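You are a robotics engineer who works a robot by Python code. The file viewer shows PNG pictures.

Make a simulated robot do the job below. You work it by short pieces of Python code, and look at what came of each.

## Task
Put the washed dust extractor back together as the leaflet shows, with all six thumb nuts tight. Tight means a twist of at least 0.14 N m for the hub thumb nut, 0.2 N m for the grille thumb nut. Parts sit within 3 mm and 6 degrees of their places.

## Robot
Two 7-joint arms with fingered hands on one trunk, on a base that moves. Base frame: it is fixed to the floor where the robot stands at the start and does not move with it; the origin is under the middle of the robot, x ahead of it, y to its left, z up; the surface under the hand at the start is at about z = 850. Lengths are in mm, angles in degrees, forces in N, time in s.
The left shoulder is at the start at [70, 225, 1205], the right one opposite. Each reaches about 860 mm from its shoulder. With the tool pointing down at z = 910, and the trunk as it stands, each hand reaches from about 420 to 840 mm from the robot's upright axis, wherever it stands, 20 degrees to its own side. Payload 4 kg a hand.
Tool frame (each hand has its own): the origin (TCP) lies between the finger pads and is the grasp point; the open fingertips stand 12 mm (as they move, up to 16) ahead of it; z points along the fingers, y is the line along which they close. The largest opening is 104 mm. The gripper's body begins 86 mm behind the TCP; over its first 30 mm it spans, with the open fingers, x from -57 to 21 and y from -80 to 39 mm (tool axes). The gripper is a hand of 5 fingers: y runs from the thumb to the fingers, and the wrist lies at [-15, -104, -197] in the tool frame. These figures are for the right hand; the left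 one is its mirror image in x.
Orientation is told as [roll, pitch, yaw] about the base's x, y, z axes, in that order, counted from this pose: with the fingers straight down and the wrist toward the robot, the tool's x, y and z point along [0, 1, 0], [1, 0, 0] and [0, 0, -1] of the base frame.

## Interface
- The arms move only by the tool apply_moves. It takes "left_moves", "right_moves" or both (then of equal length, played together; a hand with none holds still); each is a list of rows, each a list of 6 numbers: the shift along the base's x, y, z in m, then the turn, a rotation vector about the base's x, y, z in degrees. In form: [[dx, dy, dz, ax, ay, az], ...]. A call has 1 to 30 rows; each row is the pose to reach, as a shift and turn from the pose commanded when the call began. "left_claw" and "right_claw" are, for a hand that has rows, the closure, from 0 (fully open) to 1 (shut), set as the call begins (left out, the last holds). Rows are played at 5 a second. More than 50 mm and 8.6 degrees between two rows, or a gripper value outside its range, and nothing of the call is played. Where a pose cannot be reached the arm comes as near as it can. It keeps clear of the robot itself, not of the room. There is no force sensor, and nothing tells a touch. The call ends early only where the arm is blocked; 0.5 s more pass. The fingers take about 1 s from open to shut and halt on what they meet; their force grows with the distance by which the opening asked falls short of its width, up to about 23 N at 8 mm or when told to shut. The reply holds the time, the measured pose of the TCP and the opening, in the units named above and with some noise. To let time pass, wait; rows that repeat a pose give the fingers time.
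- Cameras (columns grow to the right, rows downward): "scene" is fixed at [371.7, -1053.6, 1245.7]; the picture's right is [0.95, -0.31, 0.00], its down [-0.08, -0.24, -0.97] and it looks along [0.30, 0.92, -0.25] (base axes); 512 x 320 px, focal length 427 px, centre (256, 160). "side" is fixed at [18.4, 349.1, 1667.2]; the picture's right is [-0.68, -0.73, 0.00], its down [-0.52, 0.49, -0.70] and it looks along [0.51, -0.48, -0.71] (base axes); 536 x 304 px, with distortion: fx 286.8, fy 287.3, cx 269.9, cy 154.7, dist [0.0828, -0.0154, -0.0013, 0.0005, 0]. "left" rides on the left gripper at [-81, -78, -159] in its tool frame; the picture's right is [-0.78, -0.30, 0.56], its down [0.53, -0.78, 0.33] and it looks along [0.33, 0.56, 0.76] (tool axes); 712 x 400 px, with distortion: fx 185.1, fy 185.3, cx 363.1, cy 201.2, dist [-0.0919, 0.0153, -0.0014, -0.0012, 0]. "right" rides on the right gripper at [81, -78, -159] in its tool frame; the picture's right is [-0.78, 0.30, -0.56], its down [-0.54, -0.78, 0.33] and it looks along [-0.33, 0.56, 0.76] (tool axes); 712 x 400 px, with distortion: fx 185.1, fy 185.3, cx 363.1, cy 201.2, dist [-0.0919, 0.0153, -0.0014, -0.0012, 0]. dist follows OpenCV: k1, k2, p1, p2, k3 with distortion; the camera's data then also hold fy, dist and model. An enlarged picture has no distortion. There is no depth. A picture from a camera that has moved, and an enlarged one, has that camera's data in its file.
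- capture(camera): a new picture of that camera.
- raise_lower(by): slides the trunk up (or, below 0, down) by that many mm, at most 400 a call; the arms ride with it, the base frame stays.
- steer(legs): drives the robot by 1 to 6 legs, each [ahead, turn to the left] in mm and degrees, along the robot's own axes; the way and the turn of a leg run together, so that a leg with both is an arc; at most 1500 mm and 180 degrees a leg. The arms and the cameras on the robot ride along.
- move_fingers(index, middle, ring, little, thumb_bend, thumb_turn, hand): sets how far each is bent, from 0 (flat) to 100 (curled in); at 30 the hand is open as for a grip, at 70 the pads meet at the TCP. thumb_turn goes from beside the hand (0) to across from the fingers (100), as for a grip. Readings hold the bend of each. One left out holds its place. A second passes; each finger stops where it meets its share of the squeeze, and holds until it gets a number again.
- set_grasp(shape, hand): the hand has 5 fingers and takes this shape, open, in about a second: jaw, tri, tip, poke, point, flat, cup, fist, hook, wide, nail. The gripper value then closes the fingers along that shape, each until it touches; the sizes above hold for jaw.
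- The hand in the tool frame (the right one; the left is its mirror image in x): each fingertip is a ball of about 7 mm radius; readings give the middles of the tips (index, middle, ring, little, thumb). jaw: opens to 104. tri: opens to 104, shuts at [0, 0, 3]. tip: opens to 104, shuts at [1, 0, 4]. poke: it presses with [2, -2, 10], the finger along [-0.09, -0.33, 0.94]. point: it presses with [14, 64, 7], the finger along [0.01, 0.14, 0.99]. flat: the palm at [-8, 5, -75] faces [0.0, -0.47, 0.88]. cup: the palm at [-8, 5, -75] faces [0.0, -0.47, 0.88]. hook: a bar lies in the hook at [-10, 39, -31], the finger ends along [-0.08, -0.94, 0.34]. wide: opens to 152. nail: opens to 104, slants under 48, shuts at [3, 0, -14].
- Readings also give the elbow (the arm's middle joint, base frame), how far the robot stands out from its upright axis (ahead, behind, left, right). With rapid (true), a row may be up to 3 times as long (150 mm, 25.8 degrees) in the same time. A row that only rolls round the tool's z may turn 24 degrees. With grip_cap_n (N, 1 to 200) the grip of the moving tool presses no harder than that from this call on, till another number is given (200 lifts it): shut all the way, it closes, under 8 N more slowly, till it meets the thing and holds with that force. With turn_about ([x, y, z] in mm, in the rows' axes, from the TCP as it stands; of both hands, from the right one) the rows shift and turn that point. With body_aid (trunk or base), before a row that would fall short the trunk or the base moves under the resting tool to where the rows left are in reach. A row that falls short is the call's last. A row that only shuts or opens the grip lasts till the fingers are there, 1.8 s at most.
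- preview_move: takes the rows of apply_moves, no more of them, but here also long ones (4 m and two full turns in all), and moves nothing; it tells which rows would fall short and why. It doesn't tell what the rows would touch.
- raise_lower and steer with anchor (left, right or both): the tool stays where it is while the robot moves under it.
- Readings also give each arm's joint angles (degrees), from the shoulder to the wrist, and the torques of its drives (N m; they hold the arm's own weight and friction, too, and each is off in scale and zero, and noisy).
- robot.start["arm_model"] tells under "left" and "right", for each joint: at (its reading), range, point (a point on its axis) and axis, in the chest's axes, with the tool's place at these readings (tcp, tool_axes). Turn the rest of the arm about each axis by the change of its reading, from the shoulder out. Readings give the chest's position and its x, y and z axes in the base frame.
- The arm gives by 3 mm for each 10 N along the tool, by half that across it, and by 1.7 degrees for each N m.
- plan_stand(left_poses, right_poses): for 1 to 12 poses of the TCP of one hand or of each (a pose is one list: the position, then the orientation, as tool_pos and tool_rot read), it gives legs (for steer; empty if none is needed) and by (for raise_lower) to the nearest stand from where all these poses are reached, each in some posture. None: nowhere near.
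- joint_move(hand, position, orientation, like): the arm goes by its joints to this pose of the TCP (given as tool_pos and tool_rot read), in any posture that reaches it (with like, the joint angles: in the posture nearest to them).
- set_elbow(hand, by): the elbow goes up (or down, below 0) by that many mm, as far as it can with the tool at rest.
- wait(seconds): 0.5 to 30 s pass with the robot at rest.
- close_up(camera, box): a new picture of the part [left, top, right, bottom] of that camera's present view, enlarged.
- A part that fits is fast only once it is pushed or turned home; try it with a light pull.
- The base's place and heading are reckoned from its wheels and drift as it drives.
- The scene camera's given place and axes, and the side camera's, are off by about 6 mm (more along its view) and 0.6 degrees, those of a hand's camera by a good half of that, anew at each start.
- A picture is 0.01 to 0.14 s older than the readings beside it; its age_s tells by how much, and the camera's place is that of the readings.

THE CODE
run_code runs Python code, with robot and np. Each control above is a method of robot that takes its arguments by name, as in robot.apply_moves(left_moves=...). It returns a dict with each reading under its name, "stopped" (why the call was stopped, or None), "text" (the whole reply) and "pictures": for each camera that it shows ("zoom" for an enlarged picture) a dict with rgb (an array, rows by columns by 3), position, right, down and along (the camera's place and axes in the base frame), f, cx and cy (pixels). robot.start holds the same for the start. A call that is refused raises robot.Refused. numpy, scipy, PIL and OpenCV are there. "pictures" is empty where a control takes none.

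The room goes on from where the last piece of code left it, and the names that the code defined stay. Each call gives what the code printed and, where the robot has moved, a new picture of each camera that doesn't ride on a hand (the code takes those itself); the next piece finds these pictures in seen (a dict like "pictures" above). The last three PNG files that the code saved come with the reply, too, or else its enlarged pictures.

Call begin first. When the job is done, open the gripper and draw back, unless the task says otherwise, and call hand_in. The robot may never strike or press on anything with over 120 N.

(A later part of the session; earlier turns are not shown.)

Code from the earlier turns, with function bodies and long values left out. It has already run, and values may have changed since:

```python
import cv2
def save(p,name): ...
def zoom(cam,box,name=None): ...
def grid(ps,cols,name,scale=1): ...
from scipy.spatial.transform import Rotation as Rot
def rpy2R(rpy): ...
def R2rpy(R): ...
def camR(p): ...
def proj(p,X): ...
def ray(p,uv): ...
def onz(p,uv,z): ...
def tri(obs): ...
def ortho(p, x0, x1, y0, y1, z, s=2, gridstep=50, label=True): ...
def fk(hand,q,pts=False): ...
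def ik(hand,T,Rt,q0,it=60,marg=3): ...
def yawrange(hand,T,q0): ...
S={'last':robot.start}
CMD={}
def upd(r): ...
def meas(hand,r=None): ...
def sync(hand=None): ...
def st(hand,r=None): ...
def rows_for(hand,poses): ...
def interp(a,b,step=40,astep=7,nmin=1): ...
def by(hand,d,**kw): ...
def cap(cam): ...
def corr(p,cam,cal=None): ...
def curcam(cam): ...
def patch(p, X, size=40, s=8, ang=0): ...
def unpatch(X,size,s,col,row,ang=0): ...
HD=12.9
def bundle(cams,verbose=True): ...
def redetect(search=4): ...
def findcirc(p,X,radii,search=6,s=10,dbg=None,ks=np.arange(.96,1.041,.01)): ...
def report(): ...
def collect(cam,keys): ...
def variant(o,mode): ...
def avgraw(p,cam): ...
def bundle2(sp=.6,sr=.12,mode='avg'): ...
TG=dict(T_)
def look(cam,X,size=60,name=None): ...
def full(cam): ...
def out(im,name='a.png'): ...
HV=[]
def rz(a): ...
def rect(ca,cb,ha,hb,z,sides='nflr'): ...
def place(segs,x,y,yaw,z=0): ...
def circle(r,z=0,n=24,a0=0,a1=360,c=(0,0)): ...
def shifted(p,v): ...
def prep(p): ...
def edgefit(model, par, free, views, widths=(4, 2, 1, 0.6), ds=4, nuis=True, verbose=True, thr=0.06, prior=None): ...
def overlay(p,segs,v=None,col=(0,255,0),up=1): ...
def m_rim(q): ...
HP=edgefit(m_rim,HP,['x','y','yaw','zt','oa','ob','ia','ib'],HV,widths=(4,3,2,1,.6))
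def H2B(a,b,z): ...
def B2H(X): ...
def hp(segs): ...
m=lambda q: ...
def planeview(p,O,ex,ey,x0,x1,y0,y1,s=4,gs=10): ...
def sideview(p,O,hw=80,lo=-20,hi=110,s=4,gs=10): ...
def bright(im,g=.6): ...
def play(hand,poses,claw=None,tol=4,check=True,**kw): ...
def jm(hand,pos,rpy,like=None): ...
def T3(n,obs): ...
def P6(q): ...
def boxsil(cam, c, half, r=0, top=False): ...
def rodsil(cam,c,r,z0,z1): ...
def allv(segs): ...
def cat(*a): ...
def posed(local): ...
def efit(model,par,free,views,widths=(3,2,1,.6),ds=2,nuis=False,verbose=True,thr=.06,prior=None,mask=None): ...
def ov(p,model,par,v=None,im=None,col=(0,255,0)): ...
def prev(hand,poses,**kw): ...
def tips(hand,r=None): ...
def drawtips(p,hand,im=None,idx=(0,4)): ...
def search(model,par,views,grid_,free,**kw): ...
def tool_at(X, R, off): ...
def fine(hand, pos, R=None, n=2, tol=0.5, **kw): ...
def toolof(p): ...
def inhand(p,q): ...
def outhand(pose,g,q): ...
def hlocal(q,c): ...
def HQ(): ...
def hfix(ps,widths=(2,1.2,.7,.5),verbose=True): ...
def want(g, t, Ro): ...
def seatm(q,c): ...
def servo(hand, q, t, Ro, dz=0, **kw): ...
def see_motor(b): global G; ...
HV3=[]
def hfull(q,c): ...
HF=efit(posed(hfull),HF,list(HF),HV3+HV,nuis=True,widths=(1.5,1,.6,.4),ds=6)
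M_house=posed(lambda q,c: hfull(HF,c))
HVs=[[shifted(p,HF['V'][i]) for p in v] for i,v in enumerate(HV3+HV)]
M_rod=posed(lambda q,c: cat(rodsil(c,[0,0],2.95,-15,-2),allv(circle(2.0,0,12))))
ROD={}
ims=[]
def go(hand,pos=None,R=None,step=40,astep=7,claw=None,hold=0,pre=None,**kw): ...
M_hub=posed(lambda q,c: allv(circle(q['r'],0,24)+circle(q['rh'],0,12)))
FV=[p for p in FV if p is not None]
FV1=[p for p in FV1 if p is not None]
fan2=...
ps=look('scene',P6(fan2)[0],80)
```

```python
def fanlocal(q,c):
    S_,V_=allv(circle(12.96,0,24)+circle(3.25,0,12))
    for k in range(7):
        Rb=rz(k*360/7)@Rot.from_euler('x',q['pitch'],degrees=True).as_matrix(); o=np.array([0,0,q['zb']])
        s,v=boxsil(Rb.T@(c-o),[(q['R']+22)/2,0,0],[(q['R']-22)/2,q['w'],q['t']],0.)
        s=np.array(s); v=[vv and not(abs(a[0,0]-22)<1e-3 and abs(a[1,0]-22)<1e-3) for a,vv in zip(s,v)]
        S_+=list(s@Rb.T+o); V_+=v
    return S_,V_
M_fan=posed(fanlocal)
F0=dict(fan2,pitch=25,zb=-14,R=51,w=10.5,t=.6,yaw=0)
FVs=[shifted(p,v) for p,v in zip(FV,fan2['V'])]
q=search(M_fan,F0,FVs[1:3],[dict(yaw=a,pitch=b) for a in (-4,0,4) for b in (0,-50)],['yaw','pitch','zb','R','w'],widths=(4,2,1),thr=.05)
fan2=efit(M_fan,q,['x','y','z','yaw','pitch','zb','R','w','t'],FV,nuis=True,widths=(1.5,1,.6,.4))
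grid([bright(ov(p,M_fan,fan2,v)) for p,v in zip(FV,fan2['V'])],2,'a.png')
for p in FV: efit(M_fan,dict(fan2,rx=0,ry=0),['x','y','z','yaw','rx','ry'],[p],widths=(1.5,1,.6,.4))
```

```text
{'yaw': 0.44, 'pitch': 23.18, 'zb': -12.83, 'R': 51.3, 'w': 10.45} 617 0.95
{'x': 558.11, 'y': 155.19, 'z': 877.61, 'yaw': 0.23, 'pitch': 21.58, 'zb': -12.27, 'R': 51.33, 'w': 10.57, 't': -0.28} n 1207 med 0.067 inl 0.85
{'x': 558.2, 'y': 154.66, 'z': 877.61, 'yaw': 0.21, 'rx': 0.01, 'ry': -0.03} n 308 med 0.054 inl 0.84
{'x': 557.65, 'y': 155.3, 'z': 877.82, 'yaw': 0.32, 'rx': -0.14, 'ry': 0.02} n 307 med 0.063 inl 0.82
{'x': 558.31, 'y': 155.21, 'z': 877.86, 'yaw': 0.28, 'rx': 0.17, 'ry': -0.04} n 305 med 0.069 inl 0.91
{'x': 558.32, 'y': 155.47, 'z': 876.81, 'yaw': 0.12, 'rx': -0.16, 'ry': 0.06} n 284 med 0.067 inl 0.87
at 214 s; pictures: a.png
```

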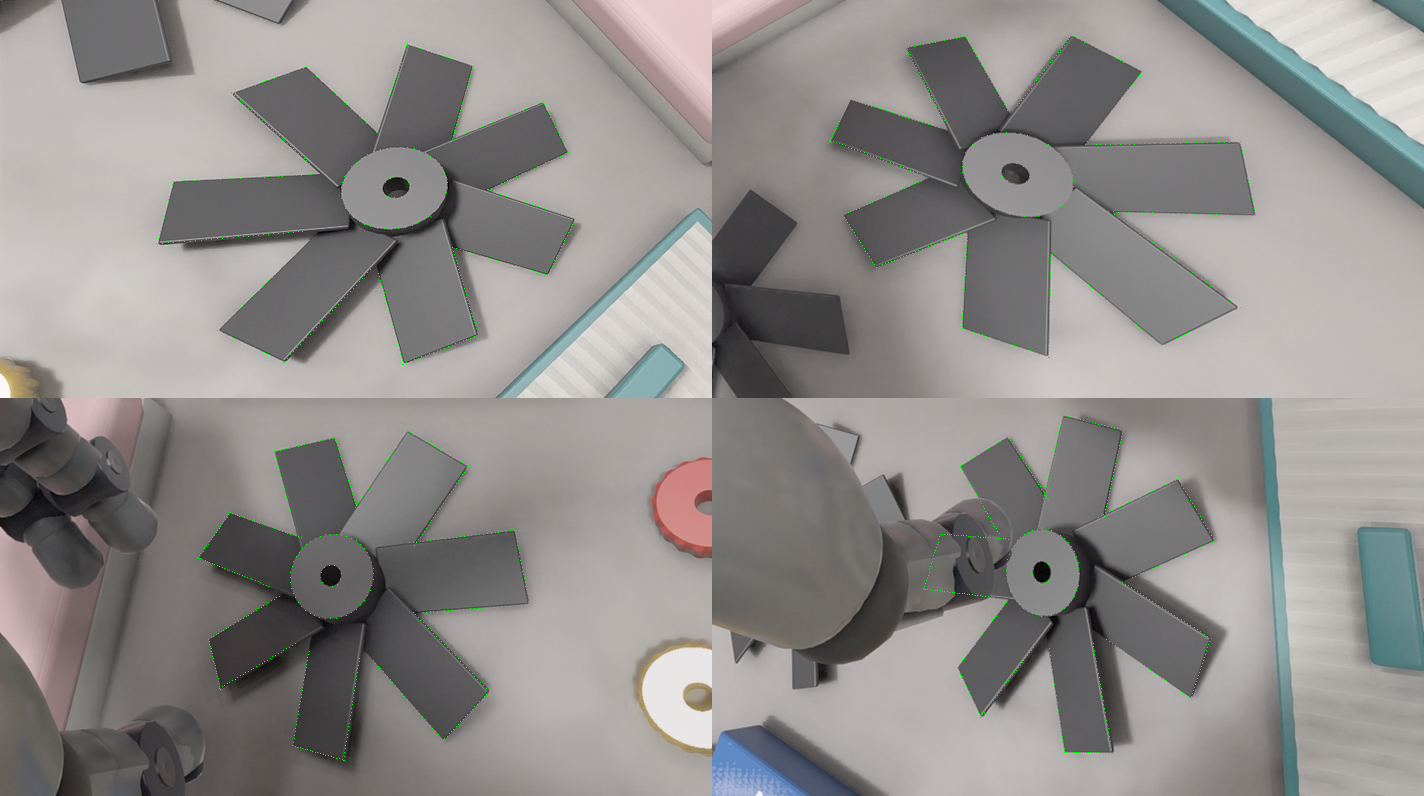

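```python
fan2.update(rx=0,ry=0)
Rg=rpy2R([0,0,-22.5])
go('left',[fan2['x'],fan2['y'],910],Rg,step=25,hold=2); st('left')
p=look('left',P6(fan2)[0],125); q=efit(M_fan,fan2,['x','y','z','yaw'],[p],widths=(2,1,.6,.4)); print(inhand(p,q)[0],S['last']['left_fingertips'])
out(cv2.resize(bright(drawtips(p,'left',ov(p,M_fan,q),(0,1,4))),None,fx=1.5,fy=1.5))
for yw in (-10,-25,-45):
    Rt=rpy2R([0,0,yw]); prev('left',[(np.array([600,100,1020.]),Rt),(H2B(0,-66,1020),Rt),(H2B(0,-66,890),Rt)])
```

```text
left t=216.8 pos [558.4 154.6 912. ] rpy [  0.2  -0.1 -22.7] err [ 0.3 -0.6  2. ] [ 0.1 -0.2 -0.2] open 33.8 stopped None
{'x': 556.76, 'y': 154.87, 'z': 877.37, 'yaw': 0.22} n 300 med 0.08 inl 0.84
[-0.3948848  -0.70621034 34.66930674] [[-8.1, 25.0, 3.8], [9.2, 24.6, 3.9], [24.6, -6.8, -55.0], [36.4, -8.2, -62.8], [-0.2, -26.5, 2.6]]
left left hand would fall short: row 2, 3 (row 2: the arm would meet the robot's body; short by 18.0 mm and 0.0 degrees; no clear posture reaches the last pose from here; it does with the tool turned by [-12.0, -9.0, 0.0] degrees about the base axes; with body_aid the robot looks for a place from which the rows are in reach)
left fingertips at the last pose, as now bent (base frame): [[751.0, -472.0, 887.0], [754.0, -455.0, 887.0], [725.0, -433.0, 946.0], [726.0, -422.0, 953.0], [702.0, -455.0, 888.0
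left left hand would fall short: row 3 (row 3: the arm would meet the robot's body; short by 87.0 mm and 0.0 degrees; no clear posture reaches the last pose from here; it does with the base 100.0 mm ahead and 0.0 to the left and the trunk moved by -150.0; it does with the tool turned by [-6.0, -14.0, 0.0] degrees about the base axes; with body_aid the robot looks for a place from which the rows are in reach)
left fingertips at the last pose, as now bent (base frame): [[747.0, -477.0, 887.0], [754.0, 
left every row is in reach
left fingertips at the last pose, as now bent (base frame): [[740.0, -483.0, 887.0], [752.0, -471.0, 887.0], [741.0, -437.0, 946.0], [748.0, -428.0, 953.0], [709.0, -441.0, 888.0]]
at 217 s; pictures: scene, side, a.png
```

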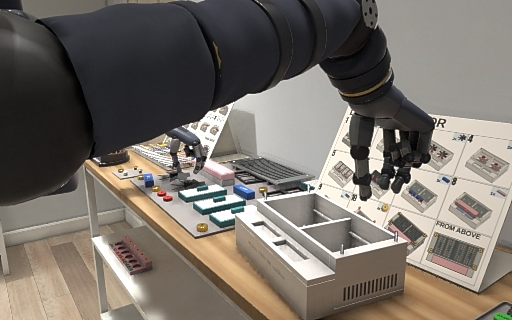

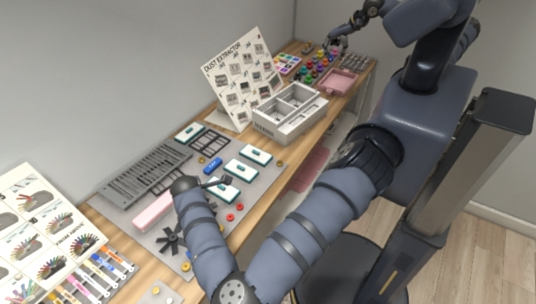

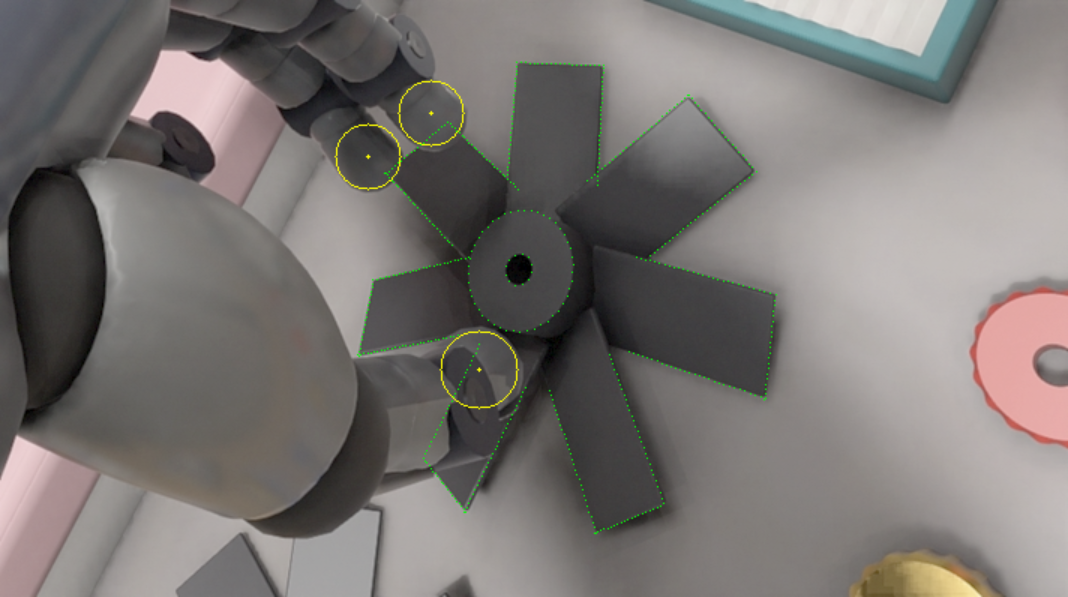

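```python
for yw in (-65,-80,-95):
    Rt=rpy2R([0,0,yw]); prev('left',[(np.array([600,100,1020.]),Rt),(H2B(0,-66,1020),Rt),(H2B(0,-66,890),Rt)])
T,R=toolof(p); d=tool_at(P6(q)[0],Rg,[.3,.3,0.2])-T; print(d)
by('left',[d[0],d[1],-20],step=10); by('left',[0,0,d[2]+20],step=5,hold=2); st('left')
p=look('left',P6(q)[0],125); q=efit(M_fan,q,['x','y','z','yaw'],[p],widths=(2,1,.6,.4)); print(inhand(p,q)[0],S['last']['left_fingertips'])
r=go('left',claw=1.0,hold=3,grip_cap_n=9); st('left'); print(r['left_fingertips'])
p=look('left',P6(q)[0],125); q=efit(M_fan,q,['x','y','z','yaw','rx','ry'],[p],widths=(2,1,.6,.4)); G=inhand(p,q); print(G[0]); im1=bright(ov(p,M_fan,q))
by('left',[0,0,30],step=8,hold=1); st('left'); print(S['last']['left_fingertips'])
p=look('left',meas('left')[0],125); q=efit(M_fan,outhand(toolof(p),G,q),['x','y','z','yaw','rx','ry'],[p],widths=(2,1,.6,.4)); G=inhand(p,q); print(G[0]); FAN=q
grid([im1,bright(ov(p,M_fan,q))],2,'a.png')
```

```text
left left hand would fall short: row 3 (row 3: the arm would meet the robot's body; short by 33.0 mm and 0.0 degrees; the last pose is in reach with the trunk moved by -50.0 mm; with body_aid the robot looks for a place from which the rows are in reach)
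left fingertips at the last pose, as now bent (base frame): [[731.0, -485.0, 887.0], [747.0, -478.0, 887.0], [748.0, -442.0, 946.0], [757.0, -437.0, 953.0], [717.0, -436.0, 888.0]]
left left hand would fall short: row 2, 3 (row 2: the arm can't take that pose from this posture; short by 12.0 mm and 0.0 degrees; no clear posture reaches the last pose from here; it does with the base 100.0 mm ahead and 0.0 to the left; it does with the tool turned by [-9.0, -12.0, 0.0] degrees about the base axes; with body_aid the robot looks for a place from which the rows are in reach)
left fingertips at the last pose, as now bent (base frame): [[724.0, -485.0, 887.0], [741.0, -482.0, 887.0], 
left left hand would fall short: row 2, 3 (row 2: the arm would meet the robot's body; short by 39.0 mm and 0.0 degrees; no clear posture reaches the last pose from here; it does with the base 100.0 mm ahead and 0.0 to the left; it does with the tool turned by [-3.0, -30.0, 0.0] degrees about the base axes; with body_aid the robot looks for a place from which the rows are in reach)
left fingertips at the last pose, as now bent (base frame): [[718.0, -483.0, 887.0], [735.0, -485.0, 887.0], [753.0, -45
[ -1.13253888  -0.20951553 -34.47080659]
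left t=219.3 pos [557.2 154.4 878.1] rpy [  0.1  -0.4 -22.7] err [ 0.2 -0.6  2.6] [-0.1 -0.4 -0.2] open 34.4 stopped None
{'x': 557.25, 'y': 154.67, 'z': 876.95, 'yaw': 2.29} n 262 med 0.102 inl 0.74
[ 0.39959484 -0.13052605  1.79040807] [[-9.1, 23.9, 3.8], [9.2, 24.6, 3.9], [24.6, -6.8, -55.0], [36.4, -8.2, -62.8], [-0.2, -26.5, 2.6]]
left t=220.6 pos [558.9 153.6 878.1] rpy [  0.2  -0.5 -22.6] err [ 1.9 -1.4  2.6] [-0.  -0.5 -0.1] open 13.8 stopped None
[[-8.5, 10.5, 5.2], [9.3, 13.2, 5.6], [24.6, -6.8, -55.0], [36.4, -8.2, -62.8], [1.4, -23.6, 2.5]]
{'x': 556.85, 'y': 154.6, 'z': 877.61, 'yaw': 3.37, 'rx': 1.77, 'ry': -1.72} n 206 med 0.196 inl 0.51
[-0.56312611 -2.56467214  0.65462676]
left t=222.1 pos [557.7 157.1 906.4] rpy [  0.1  -0.2 -22.5] err [0.7 2.1 0.9] [ 0.  -0.2  0. ] open 14.4 stopped None
[[-9.4, 9.2, 3.2], [8.7, 10.1, 4.1], [25.0, -5.2, -63.5], [37.5, -6.3, -70.4], [0.1, -23.2, 2.9]]
{'x': 556.25, 'y': 157.45, 'z': 902.68, 'yaw': 2.66, 'rx': 4.17, 'ry': -2.81} n 215 med 0.214 inl 0.5
[ 0.52488517 -2.20936282  4.27780569]
at 222 s; pictures: scene, side, a.png
```

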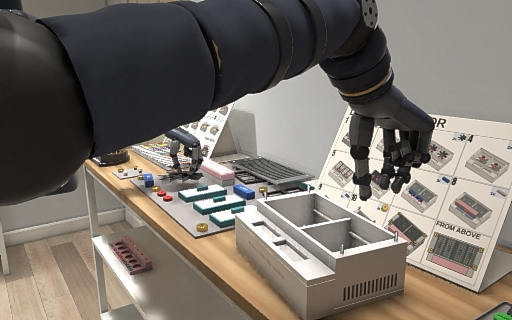

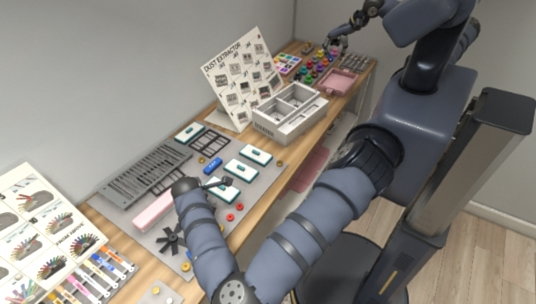

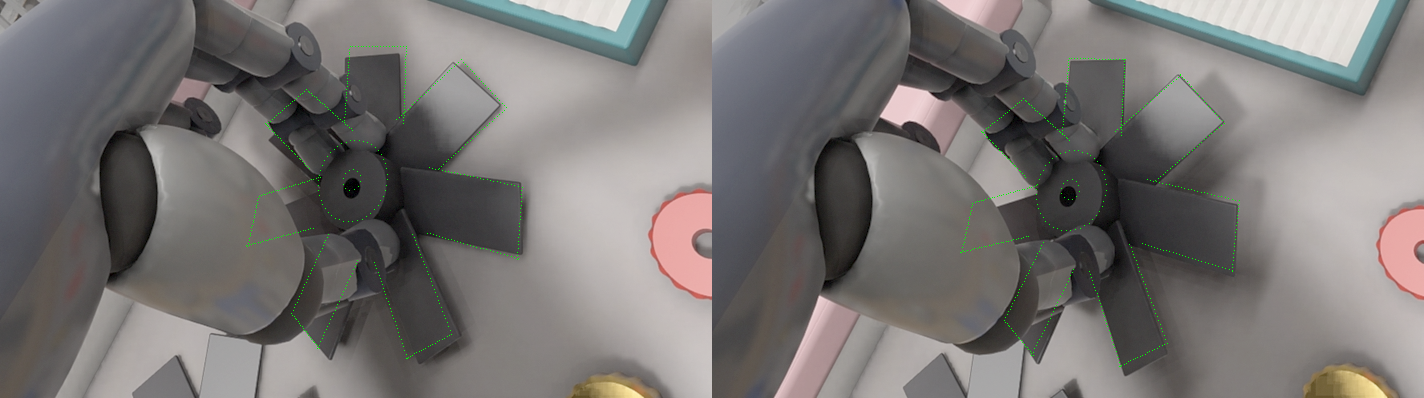

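```python
def handmask(p,P):
    # drop model points that lie behind the hand (rough capsules in the tool frame)
    T,R=toolof(p); sx=1 if p['cam']=='right' else -1
    ft=np.array(S['last'][p['cam']+'_fingertips']); caps=[(ft[4],[0,ft[4][1]-8,-22],10),([0,ft[4][1]-8,-22],[0,-40,-58],11),([0,-40,-58],[0,-38,-100],22),([-15*sx,-45,-115],[-15*sx,15,-90],30),(ft[0],[ft[0][0],ft[0][1]+20,-30],10),([ft[0][0],ft[0][1]+20,-30],[10*sx,25,-78],10)]
    if ft[1][2]>-20: caps+=[(ft[1],[ft[1][0],ft[1][1]+25,-25],10)]
    c=R.T@(p['position']-T); Q=(P-T)@R; ok=np.ones(len(P),bool); d=Q-c; L=np.linalg.norm(d,axis=1); d/=L[:,None]
    for a,b,r_ in caps:
        for s_ in np.linspace(0,1,7):
            m=np.array(a,float)*(1-s_)+np.array(b,float)*s_-c; t=d@m; ok&=~((np.sqrt(np.maximum(m@m-t*t,0))<r_*.9)&(t<L+1))
    return ok
q=search(M_fan,q,[p],[dict(rx=a,ry=b) for a in (-4,0,5) for b in (-8,-3,3)],['x','y','z','yaw','rx','ry'],widths=(4,2,1,.6),mask=handmask)
G=inhand(p,q); print(G[0]); ps=look('scene',P6(q)[0],130)
grid([bright(ov(p,M_fan,q)),bright(ps['rgb'])],2,'a.png',1.3)
```

```text
{'x': 553.4, 'y': 158.41, 'z': 905.96, 'yaw': 2.92, 'rx': -0.82, 'ry': 2.04} 185 0.89
[ 0.32237687 -5.20659613  0.98660578]
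at 222 s; pictures: a.png
```

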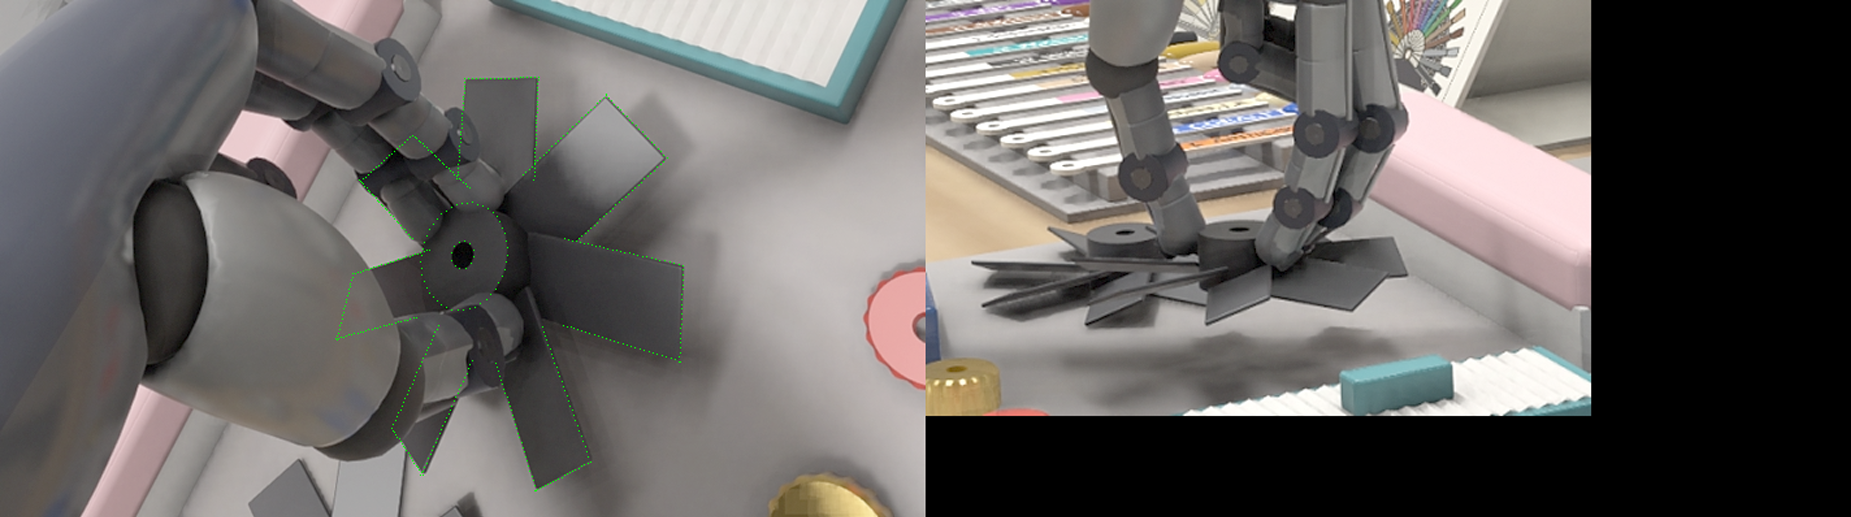

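```python
FAN=q
def see(hand,model,par,hX,hsize,size,free=('x','y','z','yaw','rx','ry'),prior=None,widths=(2,1,.6,.4),extra=(),off=(0,0,0)):
    global G
    Xp=P6(outhand(meas(hand),G,par))[0]+off
    ps=[look(hand,hX,hsize),look(hand,Xp,size)]+[look(hand,X,s_) for X,s_ in extra]
    ps=[p for p in ps if p is not None]
    qh=efit(M_house,HQ(),[],[ps],nuis=True,widths=(2,1.2,.7,.5),ds=4,verbose=False,mask=handmask); ps=[shifted(p,qh['V'][0]) for p in ps]
    S['Ttrue']=toolof(ps[1])[0]
    q=efit(model,outhand(toolof(ps[1]),G,par),list(free),[ps[1]],prior=prior,widths=widths,mask=handmask,verbose=False); G=inhand(ps[1],q)
    print('fix',qh['V'][0].round(1),round(qh['inl'],2),'| housing',B2H(P6(q)[0]).round(2),'yaw %.2f rx %.2f ry %.2f'%(q['yaw']-HP['yaw'],q['rx'],q['ry']),'hand',G[0].round(2),'n',q['n'],'inl %.2f'%q['inl'],'open',S['last'][hand+'_opening'])
    return ps,q
by('left',[0,0,110],step=25)
SP2=P6(ROD['s2'])[0]; SP1=P6(ROD['s1'])[0]
fy=FAN['yaw']-22.5
T,R=want(G,[SP2[0],SP2[1],1020],rz(fy)); print(T,R2rpy(R))
go('left',T,R,step=35); by('left',[0,0,-45],step=15,hold=1); st('left')
ps,q=see('left',M_fan,FAN,H2B(0,-30,930),280,130)
grid([ov(ps[0],M_house,HQ()),bright(ov(ps[1],M_fan,q,im=ov(ps[1],M_rod,ROD['s2'])))],2,'a.png',1.3); print(S['last']['left_elbow'],S['last']['left_joint angles'])
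```

```text
[ 731.29769439 -464.26728644 1021.12120723] [  1.67383788  -1.59383741 -45.03292004]
left t=228.9 pos [ 732.5 -464.7  977.4] rpy [  1.7  -1.7 -45.1] err [ 1.2 -0.4  1.3] [-0.1 -0.1 -0.1] open 12.3 stopped None
fix [-0.6 -0.4 -0.9 -0.   0.   0. ] 0.68 | housing [  0.39 -66.91 974.66] yaw -25.15 rx -0.03 ry 0.22 hand [ 0.79 -5.27  1.63] n 185 inl 0.86 open 12.3
[507.5, -110.7, 1176.5] [81.0, -19.4, -87.9, 57.4, 64.2, -53.9, 23.5]
at 229 s; pictures: scene, side, a.png
```

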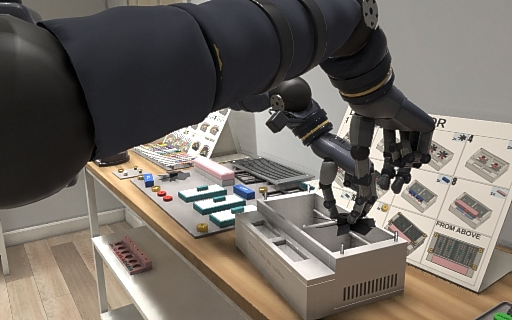

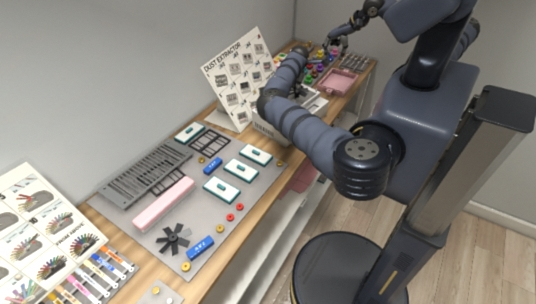

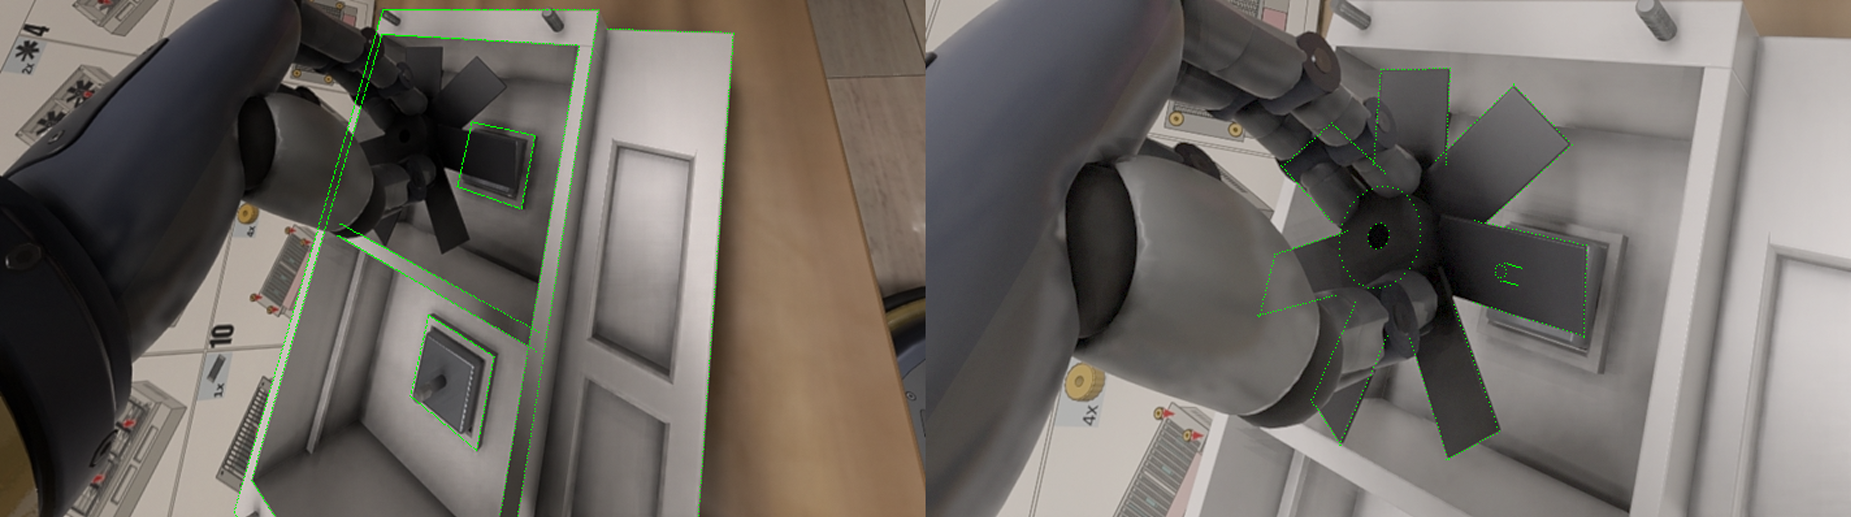

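```python
prev('left',[(CMD['left'][0]-[0,0,40],CMD['left'][1]),(CMD['left'][0]-[0,0,78],CMD['left'][1])])
servo('left',q,[SP2[0],SP2[1],928],rz(q['yaw']),step=12,hold=2); st('left')
ps,q=see('left',M_fan,FAN,H2B(0,-30,930),280,130)
pr=[look('right',H2B(0,-60,930),240),look('right',P6(q)[0],130)]
pr=hfix(pr); q2=efit(M_fan,q,['x','y','z','yaw'],[pr[1]],widths=(2,1,.6,.4)); print(B2H(P6(q2)[0]))
grid([bright(ov(ps[1],M_fan,q,im=ov(ps[1],M_house,HQ()))),bright(ov(pr[1],M_fan,q,im=ov(pr[1],M_house,HQ())))],2,'a.png',1.3)
```

```text
left left hand would fall short: row 2 (row 2: the arm would meet the robot's body; short by 5.0 mm and 0.0 degrees; the last pose is in reach with the trunk moved by -50.0 mm; with body_aid the robot looks for a place from which the rows are in reach)
left fingertips at the last pose, as now bent (base frame): [[731.0, -476.0, 895.0], [745.0, -464.0, 895.0], [744.0, -443.0, 966.0], [751.0, -433.0, 970.0], [715.0, -447.0, 896.0]]
left t=230.2 pos [ 731.7 -463.8  930. ] rpy [  1.7  -1.7 -45.1] err [0.7 0.3 0.5] [-0.   0.1 -0.1] open 12.3 stopped None
fix [-0.5 -1.  -0.4 -0.  -0.  -0.1] 0.66 | housing [  0.13 -66.91 928.4 ] yaw -25.11 rx 0.12 ry 0.19 hand [ 0.75 -5.31  1.57] n 182 inl 0.79 open 12.3
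cam fix [-0.49 -0.91 -0.08 -0.07  0.05 -0.06] n 462 inl 0.62
{'x': 727.9, 'y': -461.32, 'z': 928.89, 'yaw': -19.49} n 284 med 0.105 inl 0.64
[  0.00287259 -67.63256555 928.88591421]
at 230 s; pictures: scene, side, a.png
```

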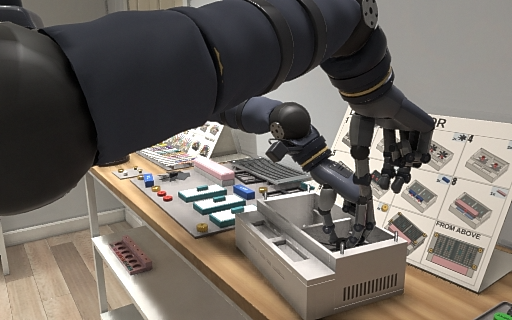

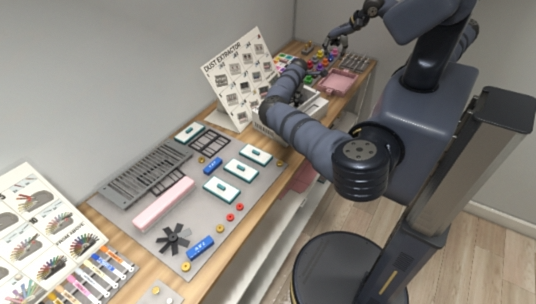

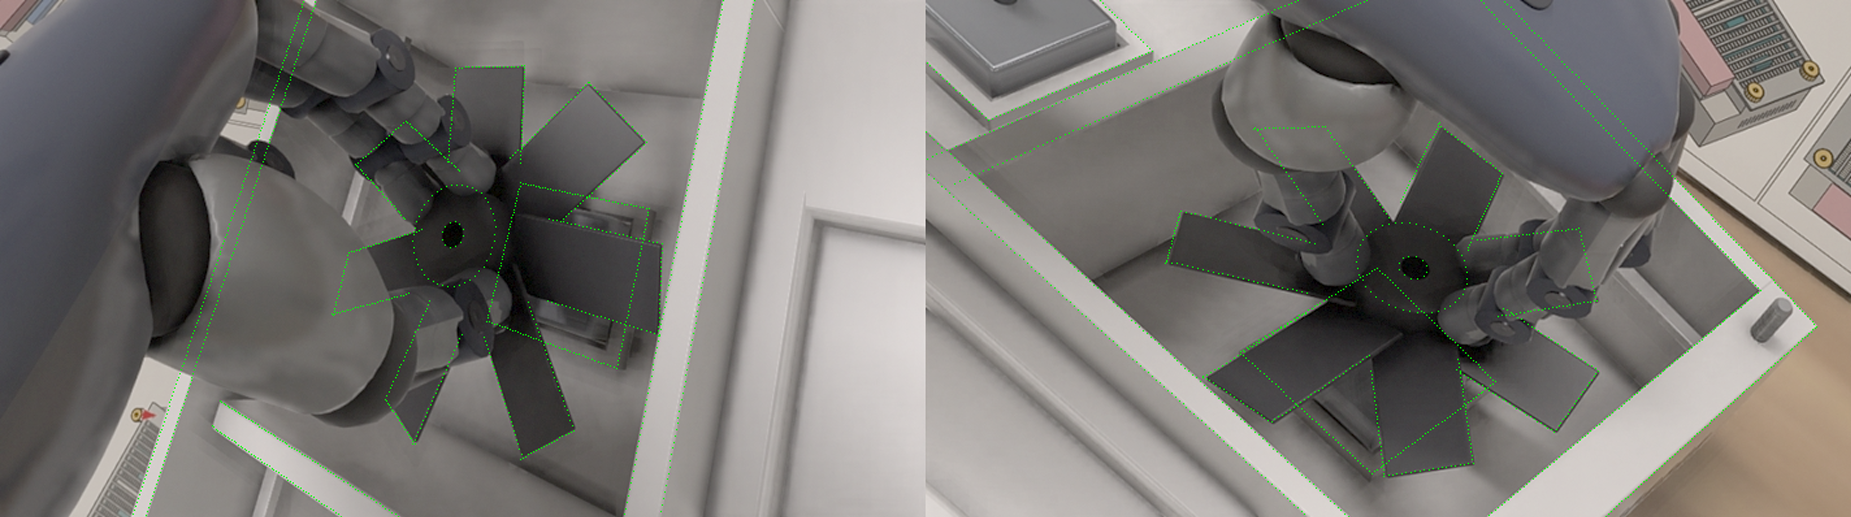

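```python
by('left',[0,0.45,-1],hold=1); by('left',[0,0,-8],step=2,hold=2); st('left')
ps,q=see('left',M_fan,FAN,H2B(0,-30,930),280,130)
out(bright(ov(ps[1],M_fan,q,im=ov(ps[1],M_house,HQ()))))
```

```text
left t=232.0 pos [ 731.6 -463.4  921.6] rpy [  1.7  -1.7 -45.1] err [0.6 0.2 1.1] [-0.   0.1 -0.1] open 12.3 stopped None
fix [ 0.1 -0.5 -1.7 -0.1  0.  -0. ] 0.61 | housing [  0.23 -66.09 918.89] yaw -25.12 rx -0.53 ry 0.68 hand [ 0.84 -5.2   1.75] n 173 inl 0.76 open 12.3
at 232 s; pictures: scene, side, a.png
```

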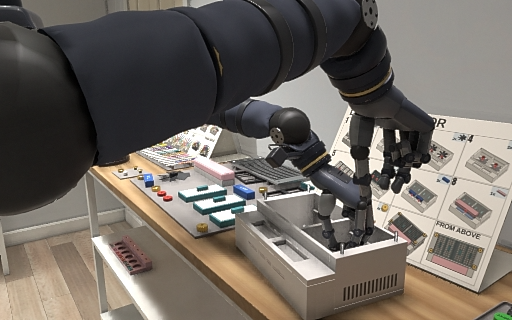

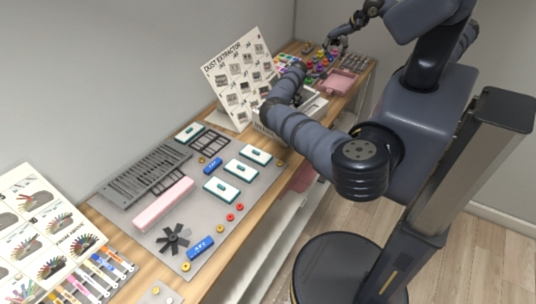

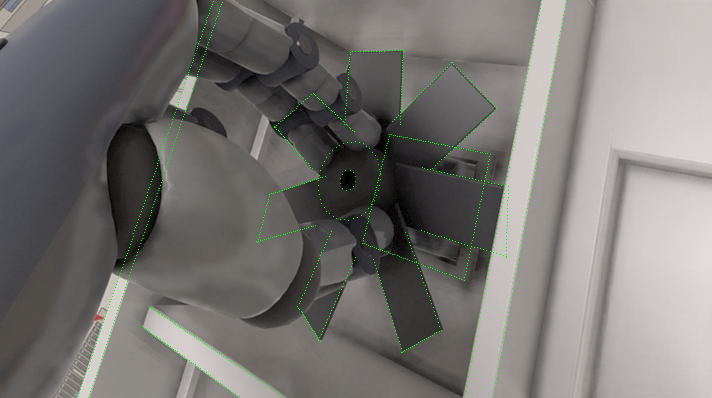

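```python
by('left',[0,-.4,-14],step=3,hold=2,pre=True); st('left')
ps,q=see('left',M_fan,FAN,H2B(0,-30,930),280,130)
if q['z']<908:
    go('left',claw=0.72,hold=4); st('left'); print(S['last']['left_fingertips'])
    by('left',[0,0,20],step=7); by('left',[0,0,70],step=25,hold=1)
    ps=hfix([look('left',H2B(0,-30,930),280),look('left',SP2,130)])
    q=efit(M_fan,dict(q,x=SP2[0],y=SP2[1],z=895.5,rx=0,ry=0),['x','y','z','yaw','rx','ry'],[ps[1]],widths=(3,2,1,.6,.4),mask=handmask); print(B2H(P6(q)[0]))
out(cv2.resize(bright(ov(ps[1],M_fan,q)),None,fx=1.5,fy=1.5))
```

```text
left t=233.5 pos [ 730.9 -464.4  913.6] rpy [  1.8  -1.9 -45.2] err [-0.1 -0.4  7.1] [-0.1 -0.1 -0.2] open 13.0 stopped None
Traceback (most recent call last):
  File "code56", line 2, in <module>
    by('left',[0,-.4,-14],step=3,hold=2,pre=True); st('left')
    ~~^^^^^^^^^^^^^^^^^^^^^^^^^^^^^^^^^^^^^^^^^^^
  File "code8", line 37, in by
    def by(hand,d,**kw): return go(hand,CMD[hand][0]+np.array(d,float),**kw)
                                ~~^^^^^^^^^^^^^^^^^^^^^^^^^^^^^^^^^^^^^^^^^^
  File "code48", line 12, in go
    return play(hand,interp(a,b,step,astep)+[b]*hold,claw,**kw)
  File "code28", line 14, in play
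    st(hand); raise RuntimeError('off target: '+r['text'][:300]+' ... '+r['text'][-300:])
              ^^^^^^^^^^^^^^^^^^^^^^^^^^^^^^^^^^^^^^^^^^^^^^^^^^^^^^^^^^^^^^^^^^^^^^^^^^^
RuntimeError: off target: clock: 233.5
left_tool_pos: [730.9, -464.4, 913.6]
left_tool_rot: [1.8, -1.9, -45.2]
left_opening: 13.0
left_shape: tri
left_bend: [70.0, 67.0, 100.0, 100.0, 58.0, 100.0]
left_fingertips: [[-9.0, 8.7, 3.8], [9.5, 10.5, 3.9], [24.5, -4.2, -65.6], [37.5, -6.3, -70.4], [1.1, -24.3, 3.1]]
left_joint ang ... ow a turn about the tool's z of: [10.0, 0.0]
trunk travel left (down, up): [-716.0, 224.0]
robot x, y, heading: [163.5, -287.4, 12.9]
stands out: [573.0, 270.0, 308.0, 615.0]
chest position: [163.8, -285.7, 1220.0]
chest axes: [[0.975, 0.222, 0.0009], [-0.222, 0.975, -0.0006], [-0.001, 0.0004, 1.0]]
at 234 s; pictures: scene, side
```

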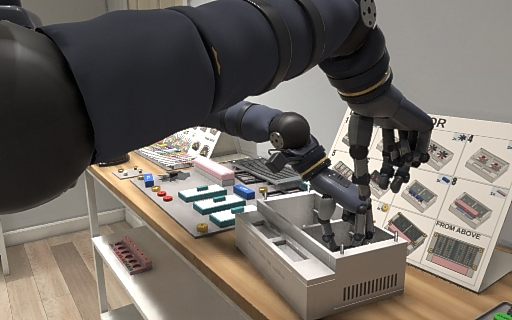

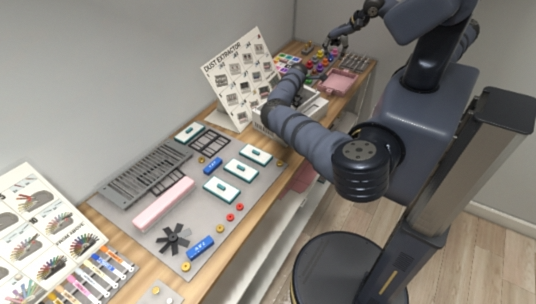

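```python
print(S['last']['left_joint angles'],S['last']['left_joint torques'])
ps,q=see('left',M_fan,FAN,H2B(0,-30,930),280,130)
pr=look('right',H2B(0,-66,930),200); pz=look('scene',H2B(0,-66,960),220)
grid([bright(ov(ps[1],M_fan,q,im=ov(ps[1],M_house,HQ()))),bright(pr['rgb']),bright(pz['rgb']),bright(ps[0]['rgb'])],2,'a.png',1.2)
```

```text
[75.7, -20.4, -92.5, 53.6, 61.6, -47.9, 23.3] [13.73, -4.2, 3.38, 1.28, 0.28, -0.04, 0.03]
fix [-0.1 -0.8 -0.5 -0.1  0.  -0. ] 0.68 | housing [  0.03 -66.32 912.22] yaw -25.92 rx -2.23 ry -0.58 hand [ 1.1  -5.87  0.92] n 170 inl 0.84 open 13.0
at 234 s; pictures: a.png
```

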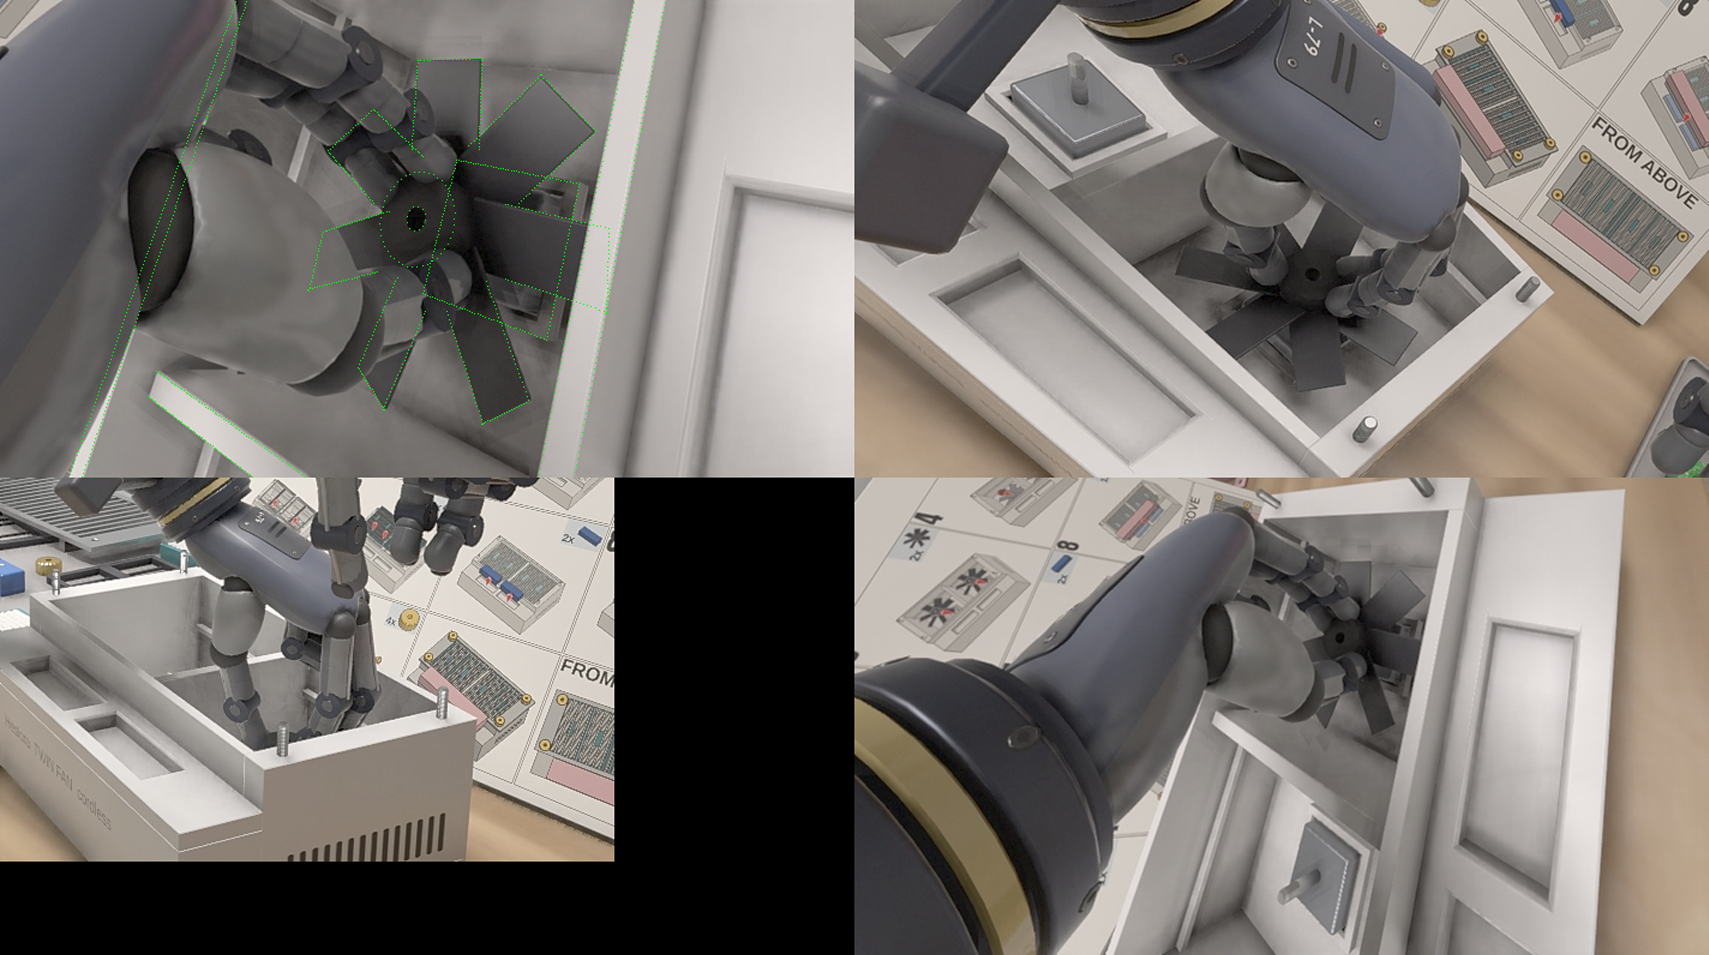

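```python
by('left',[0,0,7],step=4,hold=1,check=False); st('left')
go('left',claw=0.70,hold=4,check=False); st('left'); print(S['last']['left_fingertips'])
by('left',[0,0,20],step=7); by('left',[0,0,60],step=25,hold=1); st('left')
ps=hfix([look('left',H2B(0,-30,930),280),look('left',SP2,130)])
q=search(M_fan,dict(q,x=SP2[0],y=SP2[1],z=895.5,rx=0,ry=0),[ps[1]],[dict(z=a,yaw=b) for a in (0,8,16) for b in (-10,0,10)],['z','yaw'],widths=(3,2,1,.6,.4),mask=handmask)
q=efit(M_fan,q,['x','y','z','yaw','rx','ry'],[ps[1]],widths=(2,1,.6,.4),mask=handmask); print(B2H(P6(q)[0]))
out(cv2.resize(bright(ov(ps[1],M_fan,q)),None,fx=1.5,fy=1.5))
```

```text
left t=234.5 pos [ 730.8 -464.3  914.1] rpy [  1.8  -1.8 -45.2] err [-0.2 -0.3  0.6] [-0.  -0.  -0.2] open 12.7 stopped None
left t=236.7 pos [ 730.7 -464.2  913.9] rpy [  1.8  -1.7 -45.1] err [-0.3 -0.2  0.4] [ 0.1  0.1 -0.1] open 32.0 stopped None
[[-8.9, 23.2, 4.4], [8.8, 23.5, 3.8], [25.1, -7.4, -56.4], [36.4, -7.8, -62.3], [0.0, -24.6, 3.2]]
left t=238.7 pos [ 730.  -464.3  994.7] rpy [  1.8  -1.9 -45.2] err [-1.  -0.3  1.2] [-0.1 -0.1 -0.2] open 30.5 stopped None
cam fix [-0.23 -0.56 -0.38 -0.03 -0.1   0.  ] n 425 inl 0.59
{'z': 894.83, 'yaw': -20.91} 277 0.47
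{'x': 727.49, 'y': -461.07, 'z': 895.86, 'yaw': -20.52, 'rx': 0.13, 'ry': 0.05} n 287 med 0.084 inl 0.81
[ -0.37415679 -67.34213973 895.8561678 ]
at 239 s; pictures: scene, side, a.png
```

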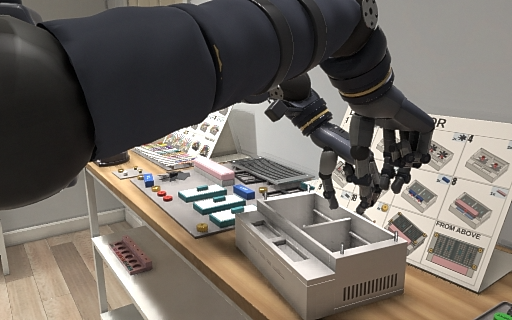

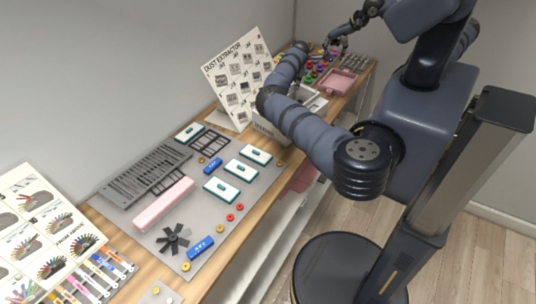

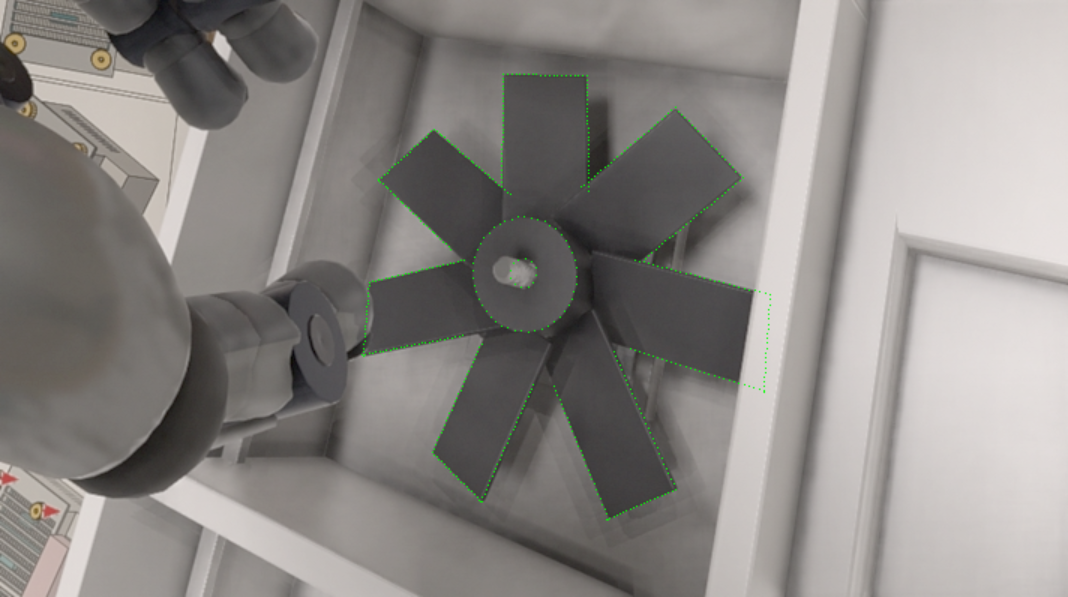

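```python
by('left',[0,0,30])
go('left',[600,100,1020],[0,0,-20],claw=0.66); go('left',[535,272,930],[0,0,-20],hold=2); st('left')
p=look('left',[531,272.8,872],125)
q=search(M_fan,dict(fan2,x=531,y=272,z=877.4,yaw=0),[p],[dict(yaw=b) for b in (-20,-10,0,10,20)],['x','y','yaw'],widths=(4,2,1,.6),mask=handmask)
q=efit(M_fan,q,['x','y','z','yaw'],[p],widths=(2,1,.6,.4),mask=handmask)
cands=[(q['yaw']+k*360/7+3)%360-180 for k in range(7)]; yw=min(cands,key=lambda a:abs(a+15)); print(yw)
Rg=rpy2R([0,0,yw]); go('left',[q['x'],q['y'],900],Rg,step=15,hold=2); st('left')
p=look('left',P6(q)[0],125); q=efit(M_fan,q,['x','y','z','yaw'],[p],widths=(2,1,.6,.4),mask=handmask)
T,R=toolof(p); d=tool_at(P6(q)[0],Rg,[.3,.0,1.5])-T; print(d)
by('left',[d[0],d[1],-10],step=10); by('left',[0,0,d[2]+10],step=4,hold=2); st('left')
r=go('left',claw=1.0,hold=3,grip_cap_n=9); st('left'); print(r['left_fingertips'])
by('left',[0,0,30],step=8,hold=1); st('left'); print(S['last']['left_fingertips'])
p=look('left',meas('left')[0],125); G=(np.array([.3,-4,1.5]),inhand(p,q)[1])
q=search(M_fan,outhand(toolof(p),G,q),[p],[dict(rx=a,ry=b) for a in (-3,3) for b in (-3,3)],['x','y','z','yaw','rx','ry'],widths=(4,2,1,.6),mask=handmask); G=inhand(p,q); print(G[0]); FAN=q
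out(bright(ov(p,M_fan,q)))
for yw_ in (-5,-15,-25):
    Rt=rpy2R([0,0,yw_]); prev('left',[(np.array([600,100,1020.]),Rt),(H2B(0,66,1020),Rt),(H2B(0,66,900),Rt)])
```

```text
left t=246.2 pos [537.2 273.  931.1] rpy [ -0.1  -0.2 -20. ] err [2.2 1.  1.1] [-0.2 -0.2 -0. ] open 33.7 stopped None
{'x': 530.42, 'y': 270.87, 'yaw': 0.23} 277 0.82
{'x': 530.53, 'y': 270.91, 'z': 877.18, 'yaw': 0.2} n 275 med 0.08 inl 0.81
-22.510994886289154
left t=247.3 pos [531.  270.4 901.2] rpy [ -0.2   0.  -22.2] err [ 0.5 -0.5  1.2] [-0.2  0.1  0.3] open 33.7 stopped None
{'x': 531.26, 'y': 271.54, 'z': 875.68, 'yaw': 0.02} n 103 med 0.211 inl 0.48
[  0.27610152   1.11242842 -25.47399575]
left t=249.4 pos [531.7 272.4 876. ] rpy [ -0.2   0.  -22.2] err [0.9 0.4 1.5] [-0.2  0.1  0.3] open 33.7 stopped None
left t=251.7 pos [531.5 272.5 876.1] rpy [ -0.2   0.  -22.2] err [0.7 0.5 1.6] [-0.2  0.1  0.3] open 0.0 stopped None
[[-9.2, 5.4, 3.1], [9.2, 3.5, 4.1], [25.6, -7.0, -59.3], [35.9, -7.2, -65.5], [0.6, -2.2, 2.8]]
left t=252.9 pos [530.6 271.6 905.7] rpy [  0.   -0.1 -22.8] err [-0.2 -0.4  1.2] [-0.  -0.1 -0.3] open 0.0 stopped None
[[-7.8, 4.4, 2.3], [9.2, 3.5, 4.1], [25.0, -4.0, -66.0], [37.2, -6.4, -69.0], [0.6, -2.2, 2.8]]
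{'x': 528.9, 'y': 272.11, 'z': 903.13, 'yaw': -2.45, 'rx': -8.83, 'ry': 9.08} 89 0.48
[ 0.09282402 -1.76101003  3.41032453]
left every row is in reach
left fingertips at the last pose, as now bent (base frame): [[719.0, -336.0, 898.0], [719.0, -319.0, 897.0], [713.0, -303.0, 967.0], [712.0, -291.0, 971.0], [712.0, -328.0, 898.0]]
left every row is in reach
left fingertips at the last pose, as now bent (base frame): [[718.0, -337.0, 898.0], [720.0, -320.0, 897.0], [717.0, -303.0, 967.0], [719.0, -291.0, 971.0], [712.0, -327.0, 898.0]]
left every row is in reach
left fingertips at the last pose, as now bent (base frame): [[716.0, -337.0, 898.0], [721.0, -321.0, 897.0], [722.0, -304.0, 967.0], [725.0, -292.0, 971.0], [712.0, -327.0, 898.0]]
at 253 s; pictures: scene, side, a.png
```

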